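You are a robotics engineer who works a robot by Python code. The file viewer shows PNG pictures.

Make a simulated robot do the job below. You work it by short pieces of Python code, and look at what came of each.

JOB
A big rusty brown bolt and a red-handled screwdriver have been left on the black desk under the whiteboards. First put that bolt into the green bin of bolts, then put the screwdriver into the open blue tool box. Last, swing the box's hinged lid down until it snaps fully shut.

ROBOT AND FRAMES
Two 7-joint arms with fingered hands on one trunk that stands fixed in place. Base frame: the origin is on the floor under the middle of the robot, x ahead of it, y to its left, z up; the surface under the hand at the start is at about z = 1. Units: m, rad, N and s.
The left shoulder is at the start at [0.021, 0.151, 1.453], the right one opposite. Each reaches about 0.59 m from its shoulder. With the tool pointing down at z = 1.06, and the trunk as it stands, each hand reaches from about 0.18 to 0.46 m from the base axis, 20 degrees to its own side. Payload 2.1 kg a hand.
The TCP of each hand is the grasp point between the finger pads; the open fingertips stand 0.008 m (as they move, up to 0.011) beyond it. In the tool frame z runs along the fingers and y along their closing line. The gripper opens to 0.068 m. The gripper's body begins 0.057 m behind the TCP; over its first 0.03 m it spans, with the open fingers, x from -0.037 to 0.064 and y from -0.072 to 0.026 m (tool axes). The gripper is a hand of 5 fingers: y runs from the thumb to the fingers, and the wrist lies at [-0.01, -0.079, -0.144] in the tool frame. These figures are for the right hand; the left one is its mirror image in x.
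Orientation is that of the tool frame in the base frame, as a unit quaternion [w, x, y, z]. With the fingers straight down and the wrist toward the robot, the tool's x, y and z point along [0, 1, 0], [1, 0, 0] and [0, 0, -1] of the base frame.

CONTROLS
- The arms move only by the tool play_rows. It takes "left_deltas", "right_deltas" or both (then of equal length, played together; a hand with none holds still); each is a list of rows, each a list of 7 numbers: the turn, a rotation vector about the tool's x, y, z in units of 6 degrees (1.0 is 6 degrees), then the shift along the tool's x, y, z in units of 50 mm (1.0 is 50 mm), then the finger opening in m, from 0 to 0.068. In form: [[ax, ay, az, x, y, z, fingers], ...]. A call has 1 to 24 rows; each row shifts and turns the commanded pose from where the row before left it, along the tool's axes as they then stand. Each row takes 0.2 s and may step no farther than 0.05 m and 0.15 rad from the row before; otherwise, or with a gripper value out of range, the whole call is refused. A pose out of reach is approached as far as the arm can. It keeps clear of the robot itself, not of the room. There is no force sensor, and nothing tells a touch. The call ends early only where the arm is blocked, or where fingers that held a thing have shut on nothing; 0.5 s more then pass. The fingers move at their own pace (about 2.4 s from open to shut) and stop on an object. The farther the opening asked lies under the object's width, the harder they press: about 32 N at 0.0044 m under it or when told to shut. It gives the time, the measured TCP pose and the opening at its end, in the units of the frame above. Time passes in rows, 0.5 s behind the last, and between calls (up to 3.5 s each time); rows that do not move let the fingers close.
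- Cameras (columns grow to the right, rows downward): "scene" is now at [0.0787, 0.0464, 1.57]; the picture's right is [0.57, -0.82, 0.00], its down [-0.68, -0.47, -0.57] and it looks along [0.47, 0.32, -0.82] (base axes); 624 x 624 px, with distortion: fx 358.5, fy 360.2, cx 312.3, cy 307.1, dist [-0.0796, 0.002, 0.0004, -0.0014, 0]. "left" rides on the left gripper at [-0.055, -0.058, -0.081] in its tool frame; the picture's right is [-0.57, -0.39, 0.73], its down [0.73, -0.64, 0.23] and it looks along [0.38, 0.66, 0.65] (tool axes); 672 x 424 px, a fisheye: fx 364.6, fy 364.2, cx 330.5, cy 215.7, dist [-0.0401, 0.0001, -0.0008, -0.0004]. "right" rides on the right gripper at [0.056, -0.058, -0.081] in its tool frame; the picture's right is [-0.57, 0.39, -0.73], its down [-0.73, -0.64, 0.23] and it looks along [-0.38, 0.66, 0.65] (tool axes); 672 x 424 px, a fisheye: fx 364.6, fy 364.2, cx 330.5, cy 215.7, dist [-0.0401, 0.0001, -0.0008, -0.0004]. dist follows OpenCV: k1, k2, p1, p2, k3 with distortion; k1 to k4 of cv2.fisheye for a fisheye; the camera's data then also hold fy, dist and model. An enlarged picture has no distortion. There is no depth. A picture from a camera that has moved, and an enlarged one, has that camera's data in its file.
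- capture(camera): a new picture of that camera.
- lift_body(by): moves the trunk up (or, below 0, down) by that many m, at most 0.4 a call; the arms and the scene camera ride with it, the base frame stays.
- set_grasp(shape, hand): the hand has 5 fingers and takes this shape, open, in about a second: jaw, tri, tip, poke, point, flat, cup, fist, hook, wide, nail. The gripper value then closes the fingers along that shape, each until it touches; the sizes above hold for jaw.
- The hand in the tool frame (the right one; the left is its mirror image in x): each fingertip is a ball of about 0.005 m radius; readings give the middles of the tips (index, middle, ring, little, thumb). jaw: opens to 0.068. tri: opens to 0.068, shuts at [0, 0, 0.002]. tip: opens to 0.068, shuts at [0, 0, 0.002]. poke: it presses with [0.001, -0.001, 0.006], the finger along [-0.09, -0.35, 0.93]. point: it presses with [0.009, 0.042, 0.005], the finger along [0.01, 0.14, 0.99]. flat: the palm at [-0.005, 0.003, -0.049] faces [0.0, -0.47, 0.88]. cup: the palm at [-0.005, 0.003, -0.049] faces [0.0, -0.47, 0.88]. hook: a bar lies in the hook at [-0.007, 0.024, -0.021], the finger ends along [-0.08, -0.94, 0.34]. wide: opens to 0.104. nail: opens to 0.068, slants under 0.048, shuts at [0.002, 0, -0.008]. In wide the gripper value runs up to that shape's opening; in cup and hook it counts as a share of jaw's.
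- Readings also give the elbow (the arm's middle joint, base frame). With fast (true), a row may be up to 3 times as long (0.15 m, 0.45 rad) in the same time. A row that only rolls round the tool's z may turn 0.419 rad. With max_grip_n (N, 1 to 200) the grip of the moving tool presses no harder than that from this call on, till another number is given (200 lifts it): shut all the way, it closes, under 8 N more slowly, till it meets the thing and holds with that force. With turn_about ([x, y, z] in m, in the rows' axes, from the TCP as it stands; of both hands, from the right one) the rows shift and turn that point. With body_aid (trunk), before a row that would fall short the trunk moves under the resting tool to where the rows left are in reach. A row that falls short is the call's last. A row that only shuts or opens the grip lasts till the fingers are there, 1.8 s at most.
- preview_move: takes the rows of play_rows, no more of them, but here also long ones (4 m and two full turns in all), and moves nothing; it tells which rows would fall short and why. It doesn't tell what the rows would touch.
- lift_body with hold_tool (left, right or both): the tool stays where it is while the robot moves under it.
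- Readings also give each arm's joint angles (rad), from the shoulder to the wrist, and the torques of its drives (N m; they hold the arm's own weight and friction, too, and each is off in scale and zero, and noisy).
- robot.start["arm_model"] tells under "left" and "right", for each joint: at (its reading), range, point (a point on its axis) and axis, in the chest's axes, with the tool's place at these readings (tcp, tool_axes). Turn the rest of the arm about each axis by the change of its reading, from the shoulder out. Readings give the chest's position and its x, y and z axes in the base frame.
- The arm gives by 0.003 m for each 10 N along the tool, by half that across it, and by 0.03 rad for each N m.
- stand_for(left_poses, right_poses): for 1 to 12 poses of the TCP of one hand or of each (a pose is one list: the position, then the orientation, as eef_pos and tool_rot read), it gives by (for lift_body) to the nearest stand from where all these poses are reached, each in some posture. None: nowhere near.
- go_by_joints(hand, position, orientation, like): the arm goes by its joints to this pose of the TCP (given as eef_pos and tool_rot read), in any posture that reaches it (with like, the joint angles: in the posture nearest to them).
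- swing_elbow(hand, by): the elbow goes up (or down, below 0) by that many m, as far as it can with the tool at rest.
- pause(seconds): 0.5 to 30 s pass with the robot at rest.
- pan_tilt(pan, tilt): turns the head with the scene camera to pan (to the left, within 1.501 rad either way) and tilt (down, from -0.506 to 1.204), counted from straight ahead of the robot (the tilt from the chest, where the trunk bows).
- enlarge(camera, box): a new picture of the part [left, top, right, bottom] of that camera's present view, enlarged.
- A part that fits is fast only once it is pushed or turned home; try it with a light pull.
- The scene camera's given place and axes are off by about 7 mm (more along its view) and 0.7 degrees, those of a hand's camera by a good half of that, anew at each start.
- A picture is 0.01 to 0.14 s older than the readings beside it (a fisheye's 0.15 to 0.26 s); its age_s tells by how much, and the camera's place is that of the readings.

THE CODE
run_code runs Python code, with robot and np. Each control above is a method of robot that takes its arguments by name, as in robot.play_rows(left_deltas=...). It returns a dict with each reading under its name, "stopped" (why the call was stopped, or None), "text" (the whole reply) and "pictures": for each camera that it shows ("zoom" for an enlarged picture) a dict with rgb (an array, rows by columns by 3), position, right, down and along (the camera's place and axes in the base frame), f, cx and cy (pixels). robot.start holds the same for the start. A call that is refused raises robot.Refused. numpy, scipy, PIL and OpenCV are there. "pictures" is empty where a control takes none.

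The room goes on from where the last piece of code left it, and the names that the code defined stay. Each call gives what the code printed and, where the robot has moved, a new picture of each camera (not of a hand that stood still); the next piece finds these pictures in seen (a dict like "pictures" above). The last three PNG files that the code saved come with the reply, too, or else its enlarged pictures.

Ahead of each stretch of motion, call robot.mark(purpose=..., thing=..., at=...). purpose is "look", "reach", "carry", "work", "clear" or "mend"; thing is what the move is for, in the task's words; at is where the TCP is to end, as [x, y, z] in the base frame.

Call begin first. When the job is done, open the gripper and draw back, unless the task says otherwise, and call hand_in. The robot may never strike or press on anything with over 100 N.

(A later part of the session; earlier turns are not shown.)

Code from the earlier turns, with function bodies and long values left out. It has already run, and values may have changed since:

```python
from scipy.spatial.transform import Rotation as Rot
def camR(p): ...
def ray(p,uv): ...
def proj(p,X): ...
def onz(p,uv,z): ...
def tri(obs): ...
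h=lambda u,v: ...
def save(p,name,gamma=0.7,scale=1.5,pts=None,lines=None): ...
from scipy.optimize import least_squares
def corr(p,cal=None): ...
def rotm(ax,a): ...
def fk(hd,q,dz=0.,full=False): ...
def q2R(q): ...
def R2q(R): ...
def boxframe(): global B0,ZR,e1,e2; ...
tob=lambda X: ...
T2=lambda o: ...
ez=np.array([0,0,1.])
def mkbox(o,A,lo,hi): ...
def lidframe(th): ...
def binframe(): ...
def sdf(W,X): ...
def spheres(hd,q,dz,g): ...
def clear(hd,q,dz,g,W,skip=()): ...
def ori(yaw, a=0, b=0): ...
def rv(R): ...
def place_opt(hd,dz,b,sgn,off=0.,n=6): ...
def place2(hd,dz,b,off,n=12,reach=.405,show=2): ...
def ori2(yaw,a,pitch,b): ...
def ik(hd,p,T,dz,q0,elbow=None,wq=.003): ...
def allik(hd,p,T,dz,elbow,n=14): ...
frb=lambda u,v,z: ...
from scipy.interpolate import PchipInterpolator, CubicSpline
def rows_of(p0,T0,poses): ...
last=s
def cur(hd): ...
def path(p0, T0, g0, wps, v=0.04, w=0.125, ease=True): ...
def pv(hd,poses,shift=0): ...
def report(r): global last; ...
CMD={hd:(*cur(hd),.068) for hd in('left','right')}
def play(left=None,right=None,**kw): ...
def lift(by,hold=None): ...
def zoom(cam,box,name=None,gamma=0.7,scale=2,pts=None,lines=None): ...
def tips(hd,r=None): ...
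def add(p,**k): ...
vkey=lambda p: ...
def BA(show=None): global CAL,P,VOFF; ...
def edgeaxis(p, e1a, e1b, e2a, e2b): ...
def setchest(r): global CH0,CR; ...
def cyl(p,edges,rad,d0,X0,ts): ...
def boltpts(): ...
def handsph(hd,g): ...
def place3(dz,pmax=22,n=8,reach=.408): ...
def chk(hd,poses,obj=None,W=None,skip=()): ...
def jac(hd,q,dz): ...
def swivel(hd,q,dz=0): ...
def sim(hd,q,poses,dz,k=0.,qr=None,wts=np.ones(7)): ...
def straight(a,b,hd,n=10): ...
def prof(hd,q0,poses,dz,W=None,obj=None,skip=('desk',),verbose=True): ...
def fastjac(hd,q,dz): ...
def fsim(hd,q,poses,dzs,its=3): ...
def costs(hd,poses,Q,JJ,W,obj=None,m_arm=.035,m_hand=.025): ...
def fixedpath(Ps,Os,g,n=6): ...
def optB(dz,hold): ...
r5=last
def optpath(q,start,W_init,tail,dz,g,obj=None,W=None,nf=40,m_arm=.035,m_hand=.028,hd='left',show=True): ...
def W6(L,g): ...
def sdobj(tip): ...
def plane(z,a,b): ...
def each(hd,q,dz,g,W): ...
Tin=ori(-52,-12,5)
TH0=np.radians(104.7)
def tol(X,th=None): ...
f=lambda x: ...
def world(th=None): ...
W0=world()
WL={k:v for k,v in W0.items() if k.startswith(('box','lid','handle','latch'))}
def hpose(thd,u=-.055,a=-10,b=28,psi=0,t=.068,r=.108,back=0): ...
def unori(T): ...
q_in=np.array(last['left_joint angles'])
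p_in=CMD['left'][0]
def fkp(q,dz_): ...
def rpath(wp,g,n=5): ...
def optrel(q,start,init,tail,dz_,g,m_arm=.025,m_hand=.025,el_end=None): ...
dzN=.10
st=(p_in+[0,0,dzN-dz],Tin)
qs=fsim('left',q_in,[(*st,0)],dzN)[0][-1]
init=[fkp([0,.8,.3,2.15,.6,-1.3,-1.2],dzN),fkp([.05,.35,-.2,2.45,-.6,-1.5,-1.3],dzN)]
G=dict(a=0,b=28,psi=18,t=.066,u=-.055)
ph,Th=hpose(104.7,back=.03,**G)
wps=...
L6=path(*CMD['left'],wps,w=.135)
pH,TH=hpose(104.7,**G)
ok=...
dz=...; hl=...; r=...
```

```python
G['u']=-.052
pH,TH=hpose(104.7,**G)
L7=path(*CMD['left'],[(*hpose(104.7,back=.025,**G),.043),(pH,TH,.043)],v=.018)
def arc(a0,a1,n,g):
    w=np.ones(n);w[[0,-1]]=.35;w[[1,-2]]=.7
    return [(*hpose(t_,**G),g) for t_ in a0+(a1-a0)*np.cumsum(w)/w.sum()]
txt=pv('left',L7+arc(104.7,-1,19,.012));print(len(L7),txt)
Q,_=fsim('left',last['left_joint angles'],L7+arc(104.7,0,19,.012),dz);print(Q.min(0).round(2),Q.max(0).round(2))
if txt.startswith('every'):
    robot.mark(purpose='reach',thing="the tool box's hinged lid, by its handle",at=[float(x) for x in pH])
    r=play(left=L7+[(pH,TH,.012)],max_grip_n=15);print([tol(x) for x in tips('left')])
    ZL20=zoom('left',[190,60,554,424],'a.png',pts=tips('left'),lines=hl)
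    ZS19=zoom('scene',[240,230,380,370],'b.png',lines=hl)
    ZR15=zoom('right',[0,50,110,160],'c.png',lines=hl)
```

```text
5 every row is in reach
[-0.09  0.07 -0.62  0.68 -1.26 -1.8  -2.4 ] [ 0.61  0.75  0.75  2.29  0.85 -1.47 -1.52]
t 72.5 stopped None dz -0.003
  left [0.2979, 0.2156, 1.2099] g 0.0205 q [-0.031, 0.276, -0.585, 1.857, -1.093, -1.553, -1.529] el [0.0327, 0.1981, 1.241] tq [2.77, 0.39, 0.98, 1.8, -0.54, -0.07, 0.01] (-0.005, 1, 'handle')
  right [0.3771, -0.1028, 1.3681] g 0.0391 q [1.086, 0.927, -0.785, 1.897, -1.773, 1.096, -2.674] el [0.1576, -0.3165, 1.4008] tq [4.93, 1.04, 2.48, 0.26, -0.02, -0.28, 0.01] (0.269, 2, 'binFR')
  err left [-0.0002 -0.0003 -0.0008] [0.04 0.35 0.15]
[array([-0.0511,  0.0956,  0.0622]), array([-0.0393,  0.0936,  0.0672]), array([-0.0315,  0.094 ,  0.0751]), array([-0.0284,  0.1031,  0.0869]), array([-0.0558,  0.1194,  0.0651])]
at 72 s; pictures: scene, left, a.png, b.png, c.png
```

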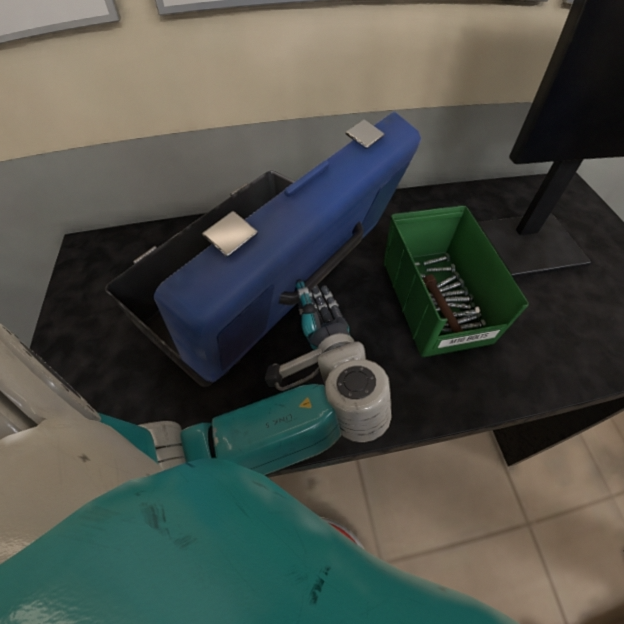

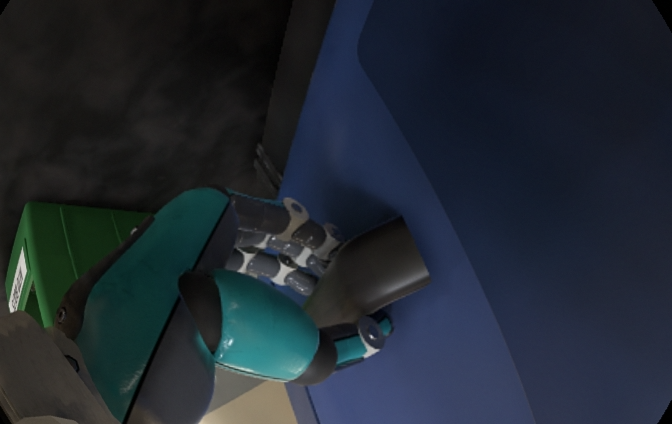

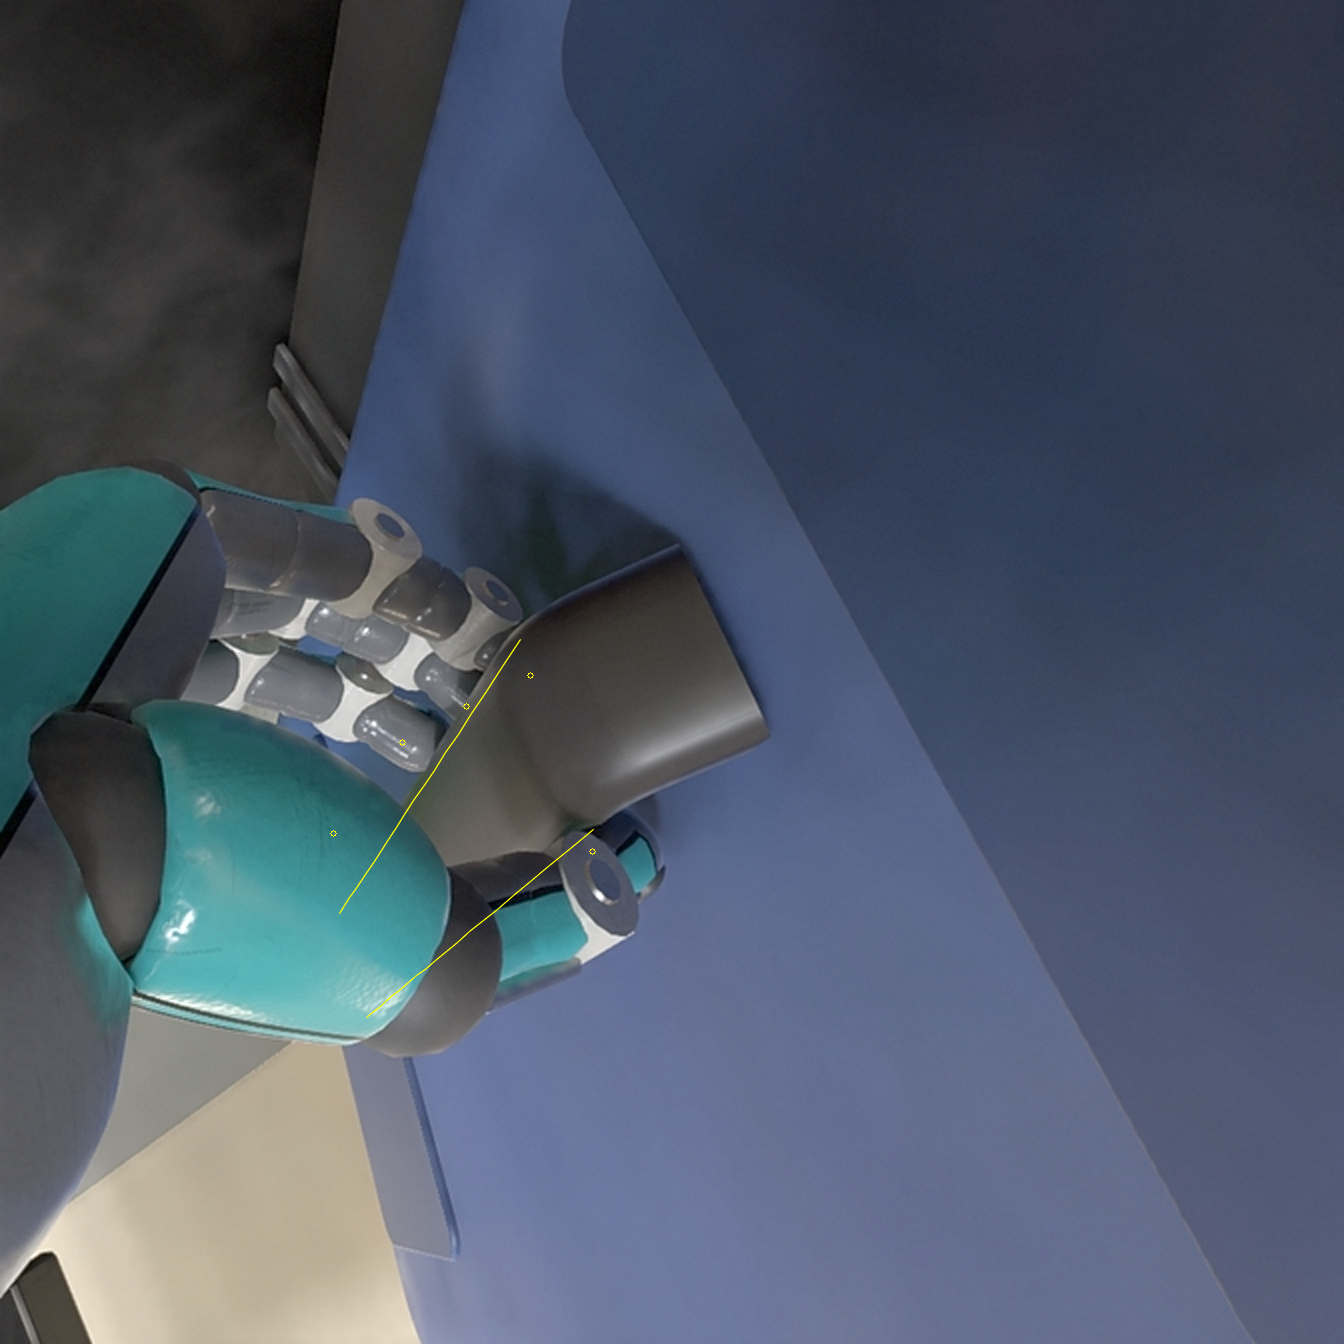

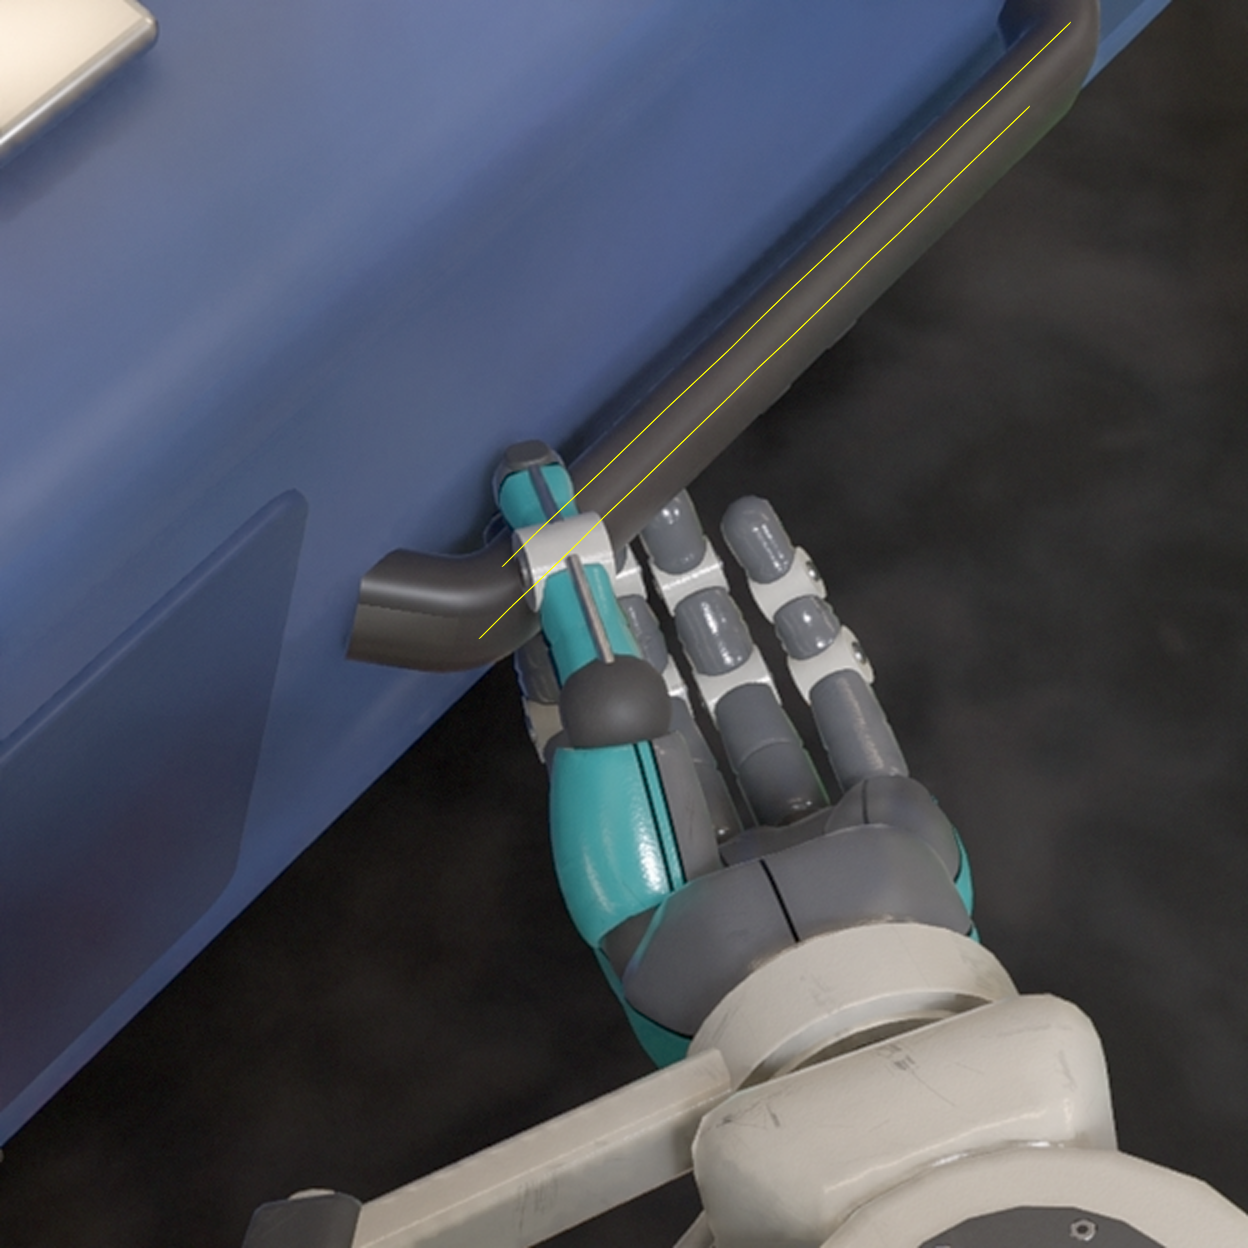

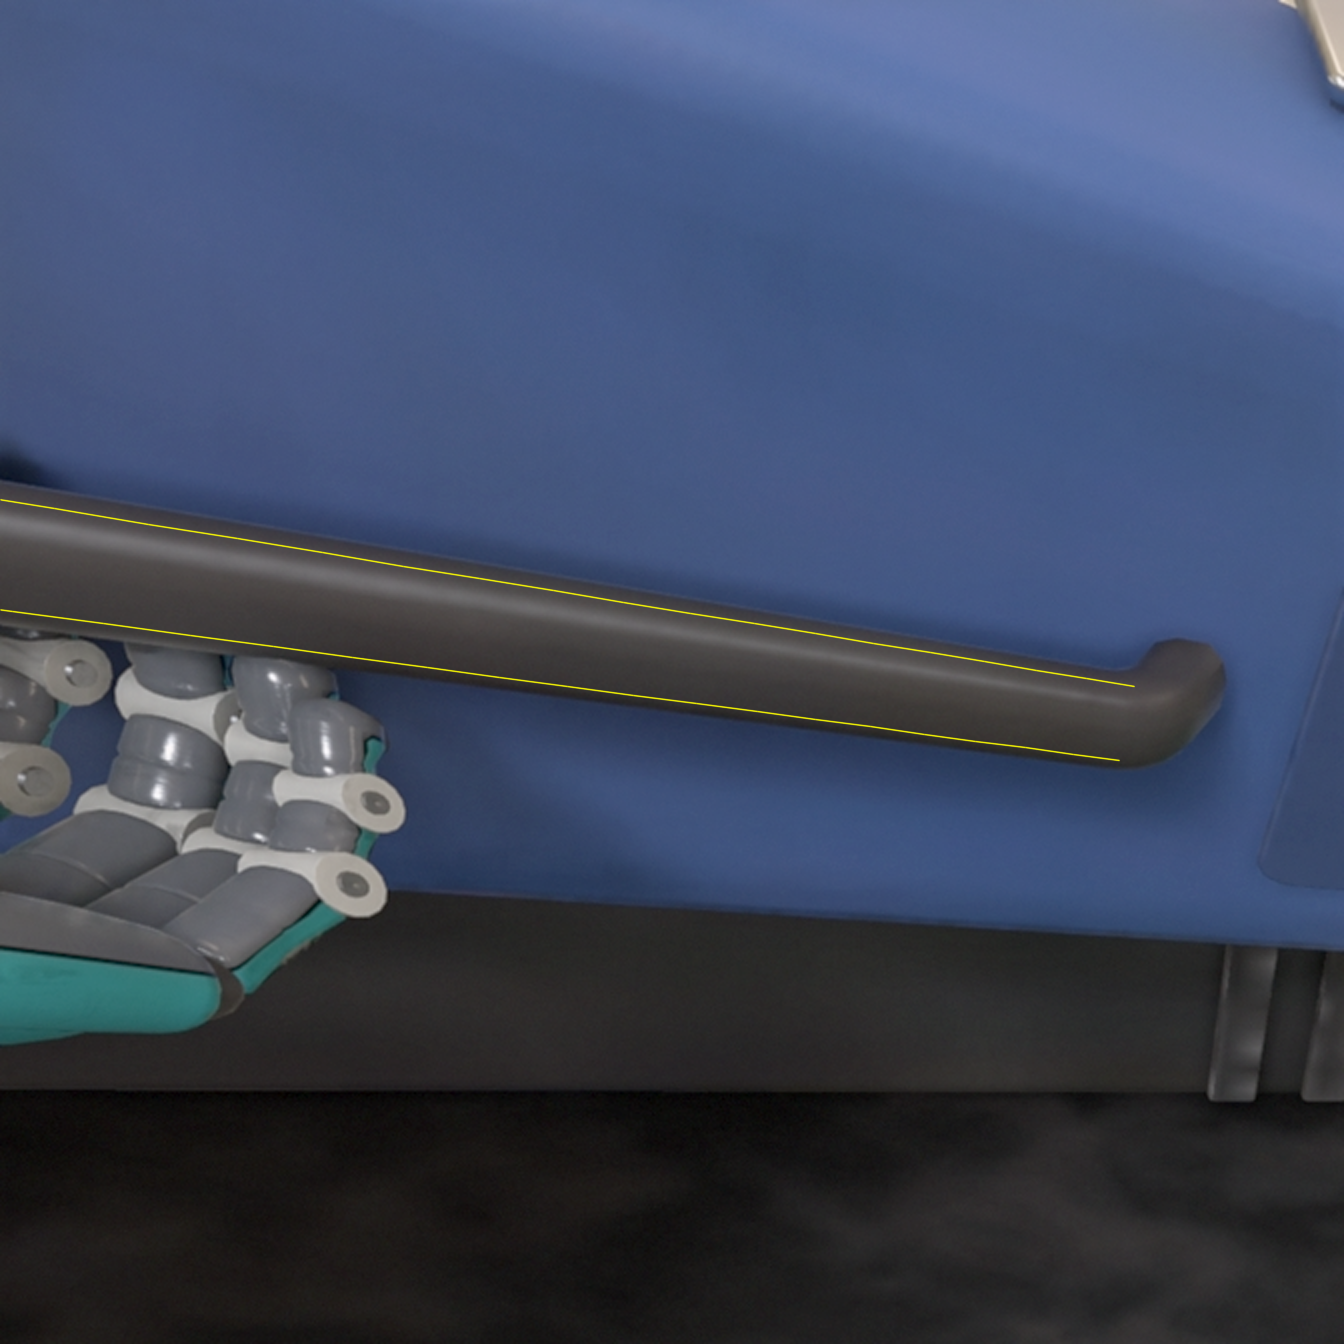

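```python
print(G)
print(CMD['left'])
A=arc(104.7,5,20,.012)
for p,T,g in A: print(np.round(p,3),np.round(T[:,2],2),g)
print(pv('left',A))
r=robot.capture(camera='scene')
from PIL import Image
Image.fromarray(r['pictures']['scene']['rgb']).save('s0.png')
r=robot.capture(camera='left')
Image.fromarray(r['pictures']['left']['rgb']).save('l0.png')
```

```text
{'a': 0, 'b': 28, 'psi': 18, 't': 0.066, 'u': -0.052}
(array([0.2981, 0.2159, 1.2107]), array([[ 0.796 ,  0.327 ,  0.5094],
       [-0.5878,  0.2163,  0.7796],
       [ 0.1448, -0.9199,  0.3644]]), 0.012)
[0.298 0.219 1.214] [0.51 0.79 0.34] 0.012
[0.299 0.225 1.219] [0.51 0.81 0.28] 0.012
[0.3   0.235 1.227] [0.51 0.83 0.2 ] 0.012
[0.3   0.245 1.233] [0.51 0.85 0.11] 0.012
[0.301 0.256 1.239] [0.52 0.86 0.03] 0.012
[0.302 0.267 1.243] [ 0.52  0.85 -0.06] 0.012
[0.303 0.279 1.246] [ 0.51  0.85 -0.14] 0.012
[0.304 0.291 1.249] [ 0.51  0.83 -0.23] 0.012
[0.305 0.303 1.25 ] [ 0.51  0.8  -0.31] 0.012
[0.306 0.315 1.249] [ 0.51  0.77 -0.39] 0.012
[0.307 0.327 1.248] [ 0.51  0.73 -0.47] 0.012
[0.308 0.339 1.245] [ 0.5   0.68 -0.54] 0.012
[0.309 0.351 1.242] [ 0.5   0.62 -0.6 ] 0.012
[0.31  0.362 1.237] [ 0.49  0.56 -0.66] 0.012
[0.31  0.372 1.231] [ 0.49  0.5  -0.72] 0.012
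[0.311 0.382 1.224] [ 0.48  0.43 -0.77] 0.012
[0.312 0.392 1.217] [ 0.48  0.35 -0.81] 0.012
[0.313 0.4   1.208] [ 0.47  0.27 -0.84] 0.012
[0.313 0.406 1.202] [ 0.46  0.21 -0.86] 0.012
[0.313 0.408 1.198] [ 0.46  0.19 -0.87] 0.012
every row is in reach
at 72 s; pictures: scene, s0.png, l0.png
```

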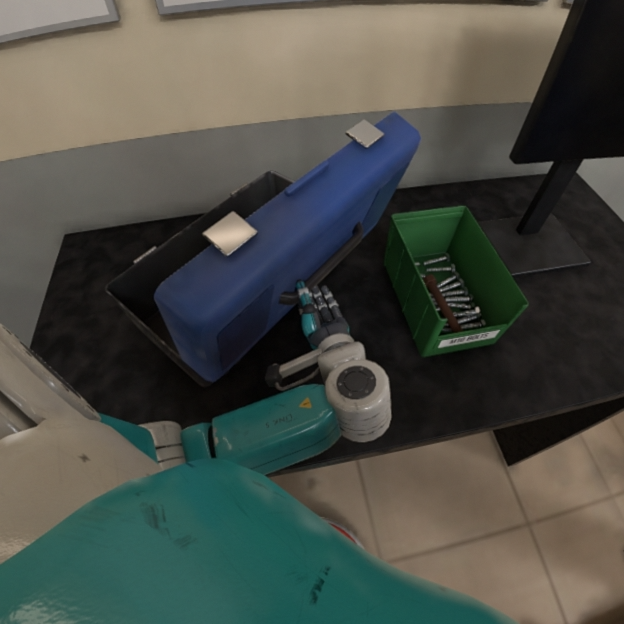

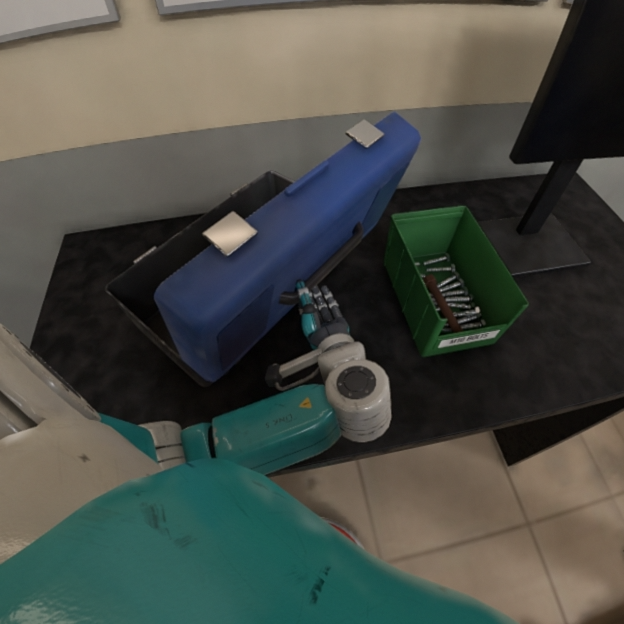

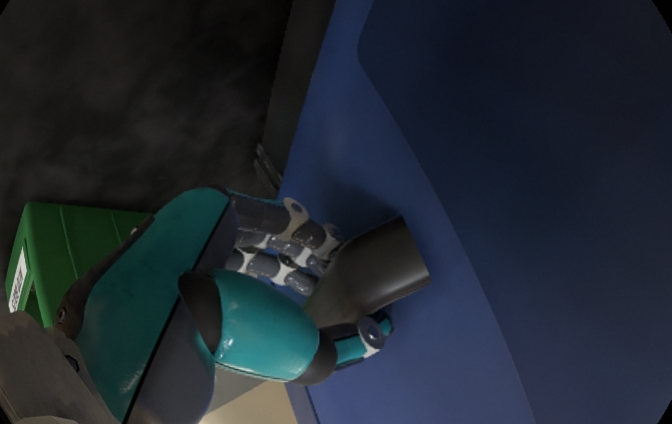

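```python
A=arc(104.7,5,20,.012)
robot.mark(purpose='work',thing="the tool box's hinged lid",at=[float(x) for x in hpose(0,**G)[0]])
r=play(left=A)
print(r['text'])
```

```text
t 76.8 stopped None dz -0.001
  left [0.3113, 0.4107, 1.1978] g 0.0153 q [0.431, 0.707, 0.663, 0.997, 0.969, -1.724, -2.264] el [0.1031, 0.3031, 1.3221] tq [6.81, 7.24, 1.88, 3.26, 0.7, 0.63, 0.05] (0.013, 23, 'lid')
  right [0.3779, -0.0995, 1.3691] g 0.0391 q [1.086, 0.929, -0.784, 1.902, -1.773, 1.096, -2.672] el [0.1576, -0.3165, 1.4008] tq [4.81, 1.57, 2.45, 0.65, -0.02, -0.26, 0.02] (0.27, 2, 'binFR')
  err left [-0.002   0.0023 -0.0004] [-0.1  -0.06 -0.45]
t: 76.8
left_eef_pos: [0.3113, 0.4107, 1.1978]
left_tool_rot: [-0.068, 0.961, 0.1, 0.249]
left_gripper_width: 0.0153
left_shape: jaw
left_fingertips: [[-0.005, 0.0106, 0.002], [0.0049, 0.0176, 0.0029], [0.018, 0.0196, 0.0008], [0.0278, 0.0091, -0.0076], [-0.0011, -0.0113, 0.0017]]
left_joint angles: [0.431, 0.707, 0.663, 0.997, 0.969, -1.724, -2.264]
left_joint torques: [6.81, 7.24, 1.88, 3.26, 0.7, 0.63, 0.05]
left_elbow: [0.1031, 0.3031, 1.3221]
right_eef_pos: [0.3779, -0.0995, 1.3691]
right_tool_rot: [-0.089, 0.512, 0.835, 0.18]
right_gripper_width: 0.0391
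right_shape: jaw
right_fingertips: [[0.0041, 0.0246, 0.0016], [-0.0081, 0.0252, 0.0014], [-0.0182, 0.0254, -0.0004], [-0.0282, 0.0265, -0.0077], [0.0002, -0.0249, 0.0018]]
right_joint angles: [1.086, 0.929, -0.784, 1.902, -1.773, 1.096, -2.672]
right_joint torques: [4.81, 1.57, 2.45, 0.65, -0.02, -0.26, 0.02]
right_elbow: [0.1576, -0.3165, 1.4008]
left joints allow a turn about the tool's z of: [1.396, -3.491]
trunk travel left (down, up): [-0.692, 0.212]
chest position: [0.0067, 0.0, 1.4526]
chest axes: [[1.0, 0.0, -0.0088], [0.0, 1.0, -0.001], [0.0088, 0.001, 1.0]]
head pan, tilt: [0.6, 0.963]
at 77 s; pictures: scene, left
```

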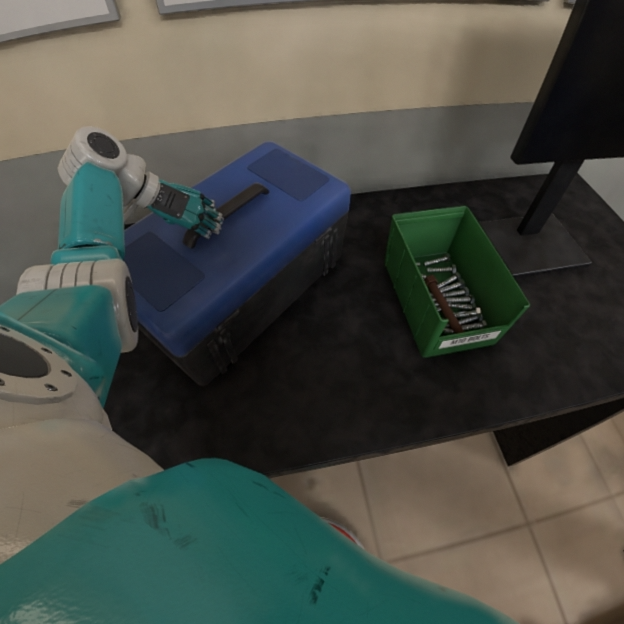

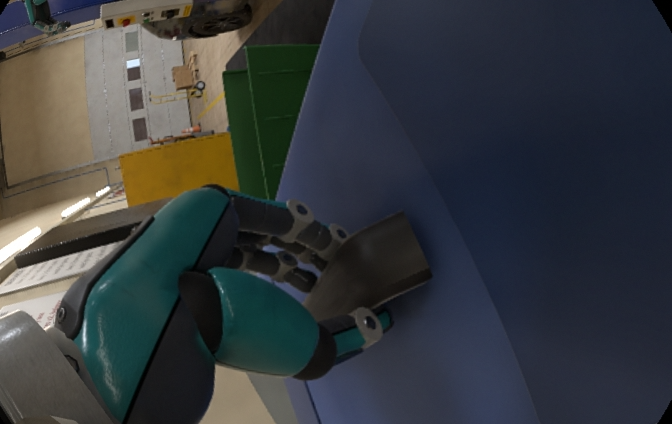

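```python
def lidlines(thd):
    o,L=lidframe(np.radians(thd))
    f=lambda u,r,t:o+L@[u,r,t]
    return [(f(-.198,.211,.057),f(.198,.211,.057)),(f(.198,.211,.057),f(.198,0,.057)),(f(-.067,.097,.0755),f(.067,.097,.0755)),(f(-.067,.119,.0755),f(.067,.119,.0755))]
print(type(hl),np.array(hl).shape)
zA=zoom('scene',[230,125,365,260],'zA.png',lines=lidlines(5))
zB=zoom('scene',[115,260,250,395],'zB.png',gamma=.5)
rr=robot.capture(camera='right')['pictures']['right'];Image.fromarray(rr['rgb']).save('r0.png')
print(tips('left'))
print([np.round(tol(x,np.radians(5)),4) for x in tips('left')])
```

```text
<class 'list'> (2, 2, 3)
[[0.3103 0.4    1.1927]
 [0.3208 0.3949 1.1963]
 [0.3315 0.3947 1.2044]
 [0.3336 0.4049 1.2173]
 [0.3086 0.4218 1.1967]]
[array([-0.0543,  0.0989,  0.0614]), array([-0.0434,  0.095 ,  0.0652]), array([-0.0328,  0.0963,  0.0733]), array([-0.0315,  0.1078,  0.0853]), array([-0.0577,  0.1208,  0.0634])]
at 77 s; pictures: zA.png, zB.png, r0.png
```

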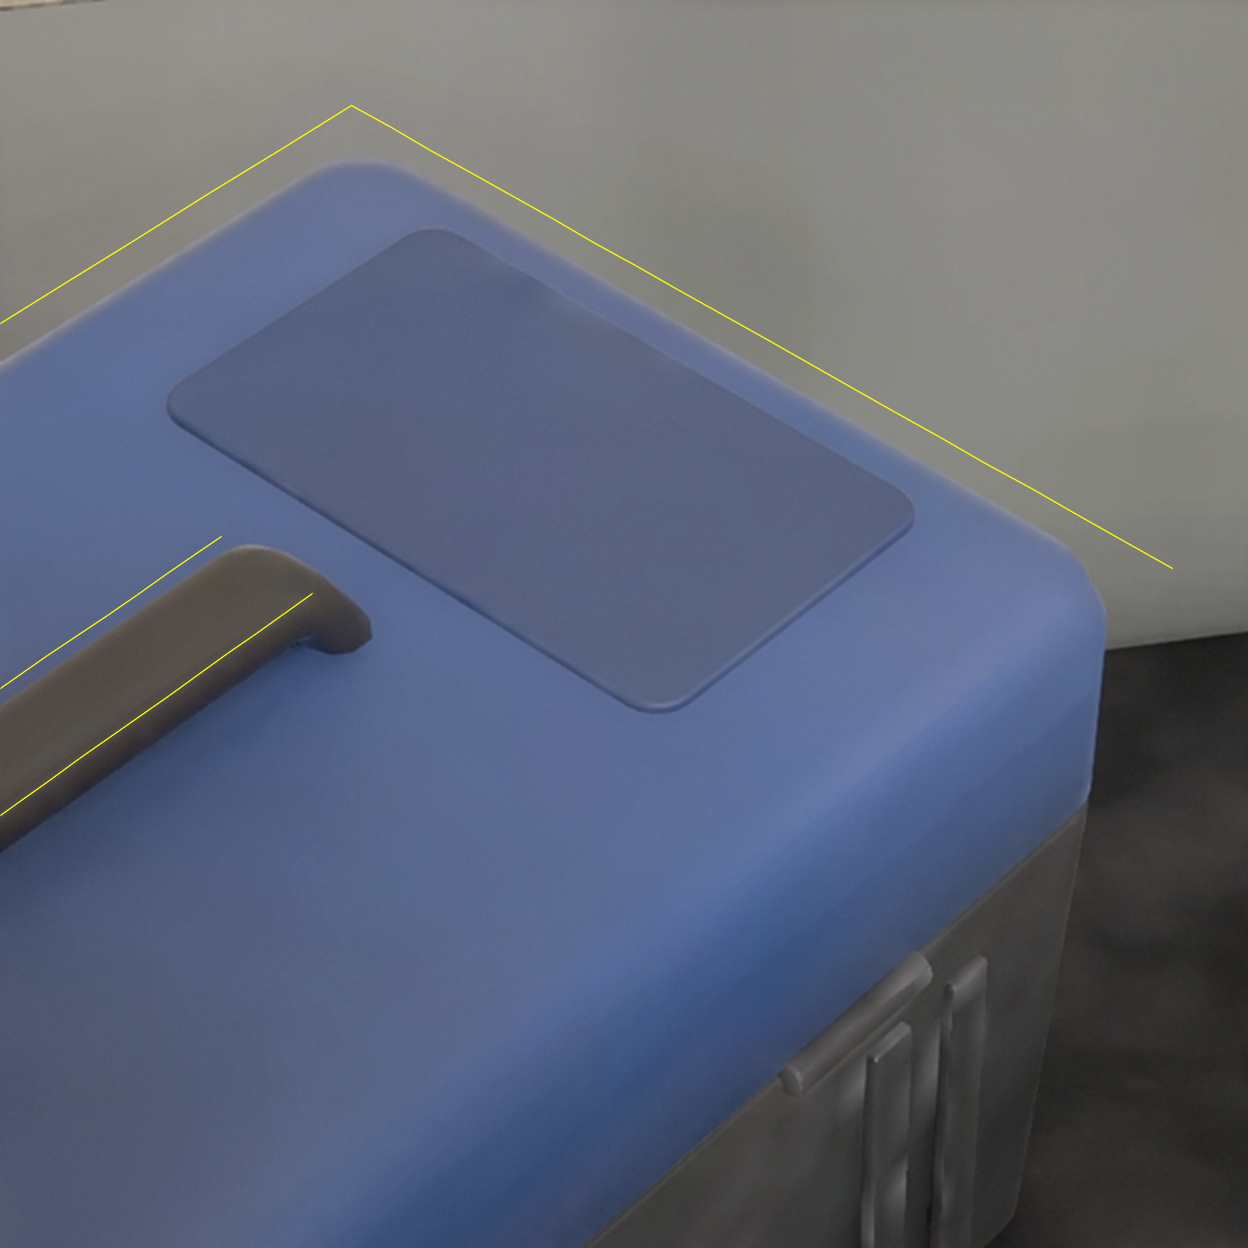

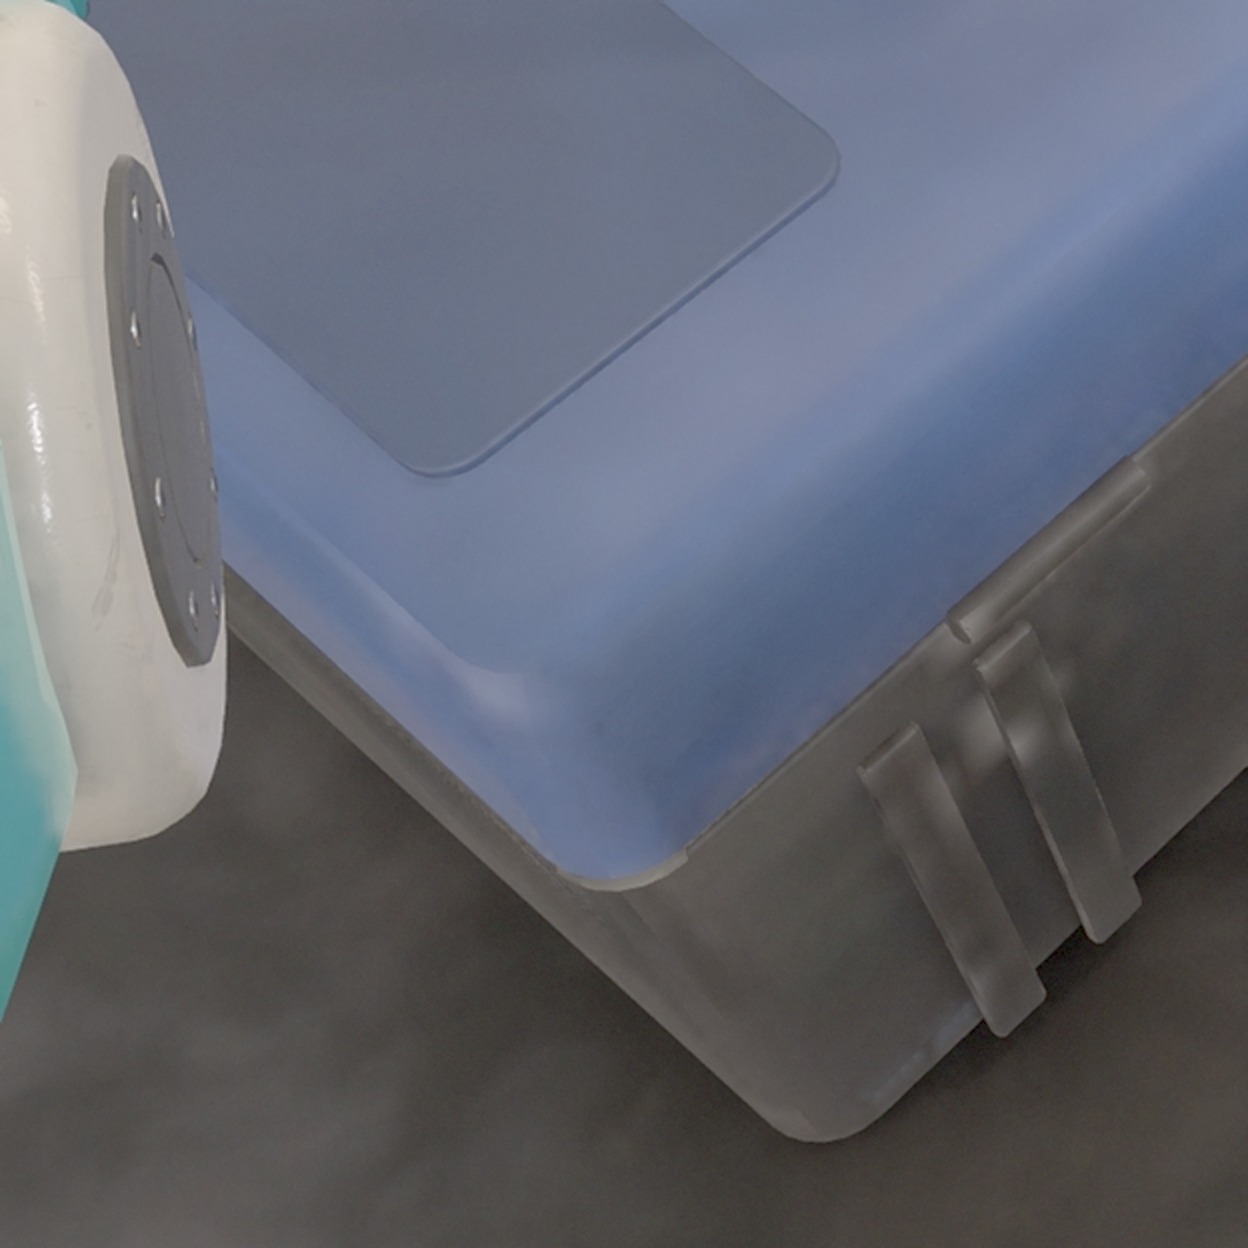

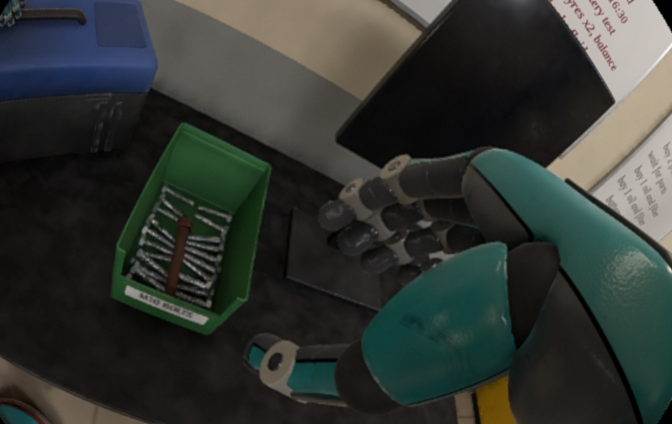

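```python
from scipy.ndimage import map_coordinates, gaussian_filter
def rayz(z,u,v):
    z=corr(z);d=np.array(z['along'])+np.array(z['right'])*(u-z['cx'])/z['f']+np.array(z['down'])*(v-z['cy'])/z['f']
    return d/np.linalg.norm(d)
def edgefit(z,a,b,w=8,ch=None):
    # a,b in 2x px; refine along the normal to the strongest gradient
    im=z['rgb'].astype(float);g=gaussian_filter(im[...,2] if ch is None else ch(im),1.0)
    a=np.array(a)/2.;b=np.array(b)/2.;d=(b-a)/np.linalg.norm(b-a);n=np.array([-d[1],d[0]])
    S=np.linspace(0,1,60);o=np.arange(-w,w+.01,.1);pts=[]
    for s in S:
        c=a+(b-a)*s
        pr=np.mean([map_coordinates(g,[(c+d*k)[1]+o*n[1],(c+d*k)[0]+o*n[0]],order=3,mode='nearest',prefilter=False) for k in (-2,-1,0,1,2)],0)
        gr=np.abs(np.gradient(pr));pts.append(c+n*o[np.argmax(gr)])
    pts=np.array(pts)
    for it in range(3):
        m=pts.mean(0);dd=np.linalg.svd(pts-m)[2];res=(pts-m)@dd[1];k=np.abs(res)<max(2*res.std(),.2);pts=pts[k]
    s=(pts-m)@dd[0]
    return m+dd[0]*s.min(),m+dd[0]*s.max(),res.std()
def ang_of(z,a,b,**k):
    p,q,s=edgefit(z,a,b,**k);n=np.cross(rayz(z,*p),rayz(z,*q))
    return np.degrees(np.arctan(-(n@e2)/(n@ez))),p*2,q*2,s
print(ang_of(zA,(195,434),(620,698)))
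print(ang_of(zA,(590,305),(895,483)))
print(ang_of(zA,(440,183),(1030,525),ch=lambda im:im[...,2]-im[...,0]))
print(ang_of(zB,(200,283),(400,458)))
print(ang_of(zB,(235,575),(540,853)))
print(ang_of(zB,(240,640),(770,1122)))
```

```text
(np.float64(5.381108254981739), array([193.7989, 435.9332]), array([618.1155, 701.0329]), np.float64(0.03542932228985399))
(np.float64(5.198082528189883), array([613.7584, 323.6615]), array([893.78  , 485.0886]), np.float64(0.07003398292558503))
(np.float64(5.25287699568287), array([438.7213, 185.2035]), array([1030.4233,  524.2713]), np.float64(0.07802230998268378))
(np.float64(7.648407954102197), array([208.0986, 294.2711]), array([396.4653, 462.0401]), np.float64(0.11421829570143353))
(np.float64(8.45398614171692), array([237.1229, 572.6726]), array([539.9671, 853.0379]), np.float64(0.03556335379168008))
(np.float64(3.716257647056194), array([249.3542, 647.762 ]), array([ 768.9808, 1123.1194]), np.float64(0.05519512886163632))
at 77 s; pictures: none, as the robot has not moved
```

```python
A=[(*hpose(t_,**G),.012) for t_ in (3.5,1.5,-.5,-2,-2.5)]
print(pv('left',A))
robot.mark(purpose='work',thing="the tool box's hinged lid",at=[float(x) for x in A[-1][0]])
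r=play(left=A)
print(r['left_fingertips'])
zA1=zoom('scene',[230,125,365,260],'zA.png',lines=lidlines(0))
zB1=zoom('scene',[115,260,250,395],'zB.png',gamma=.5)
```

```text
every row is in reach
t 78.4 stopped None dz -0.001
  left [0.3138, 0.4198, 1.1881] g 0.0155 q [0.747, 0.855, 0.532, 0.372, 0.937, -1.639, -2.51] el [0.1271, 0.3247, 1.3664] tq [2.51, 4.49, -0.15, 0.97, -0.74, 0.28, 0.17] (0.028, 23, 'lid')
  right [0.3775, -0.1008, 1.3684] g 0.0391 q [1.086, 0.929, -0.785, 1.901, -1.773, 1.096, -2.674] el [0.1576, -0.3165, 1.4008] tq [4.43, 1.99, 2.51, 0.8, -0.02, -0.26, 0.06] (0.27, 2, 'binFR')
  err left [-0.0002  0.0025  0.0039] [-0.04 -0.24 -0.49]
[[-0.003, 0.0088, 0.0012], [0.0062, 0.0151, 0.0032], [0.0187, 0.0204, 0.0], [0.0278, 0.0091, -0.0076], [-0.0004, -0.0109, 0.0011]]
at 78 s; pictures: scene, left, zA.png, zB.png
```

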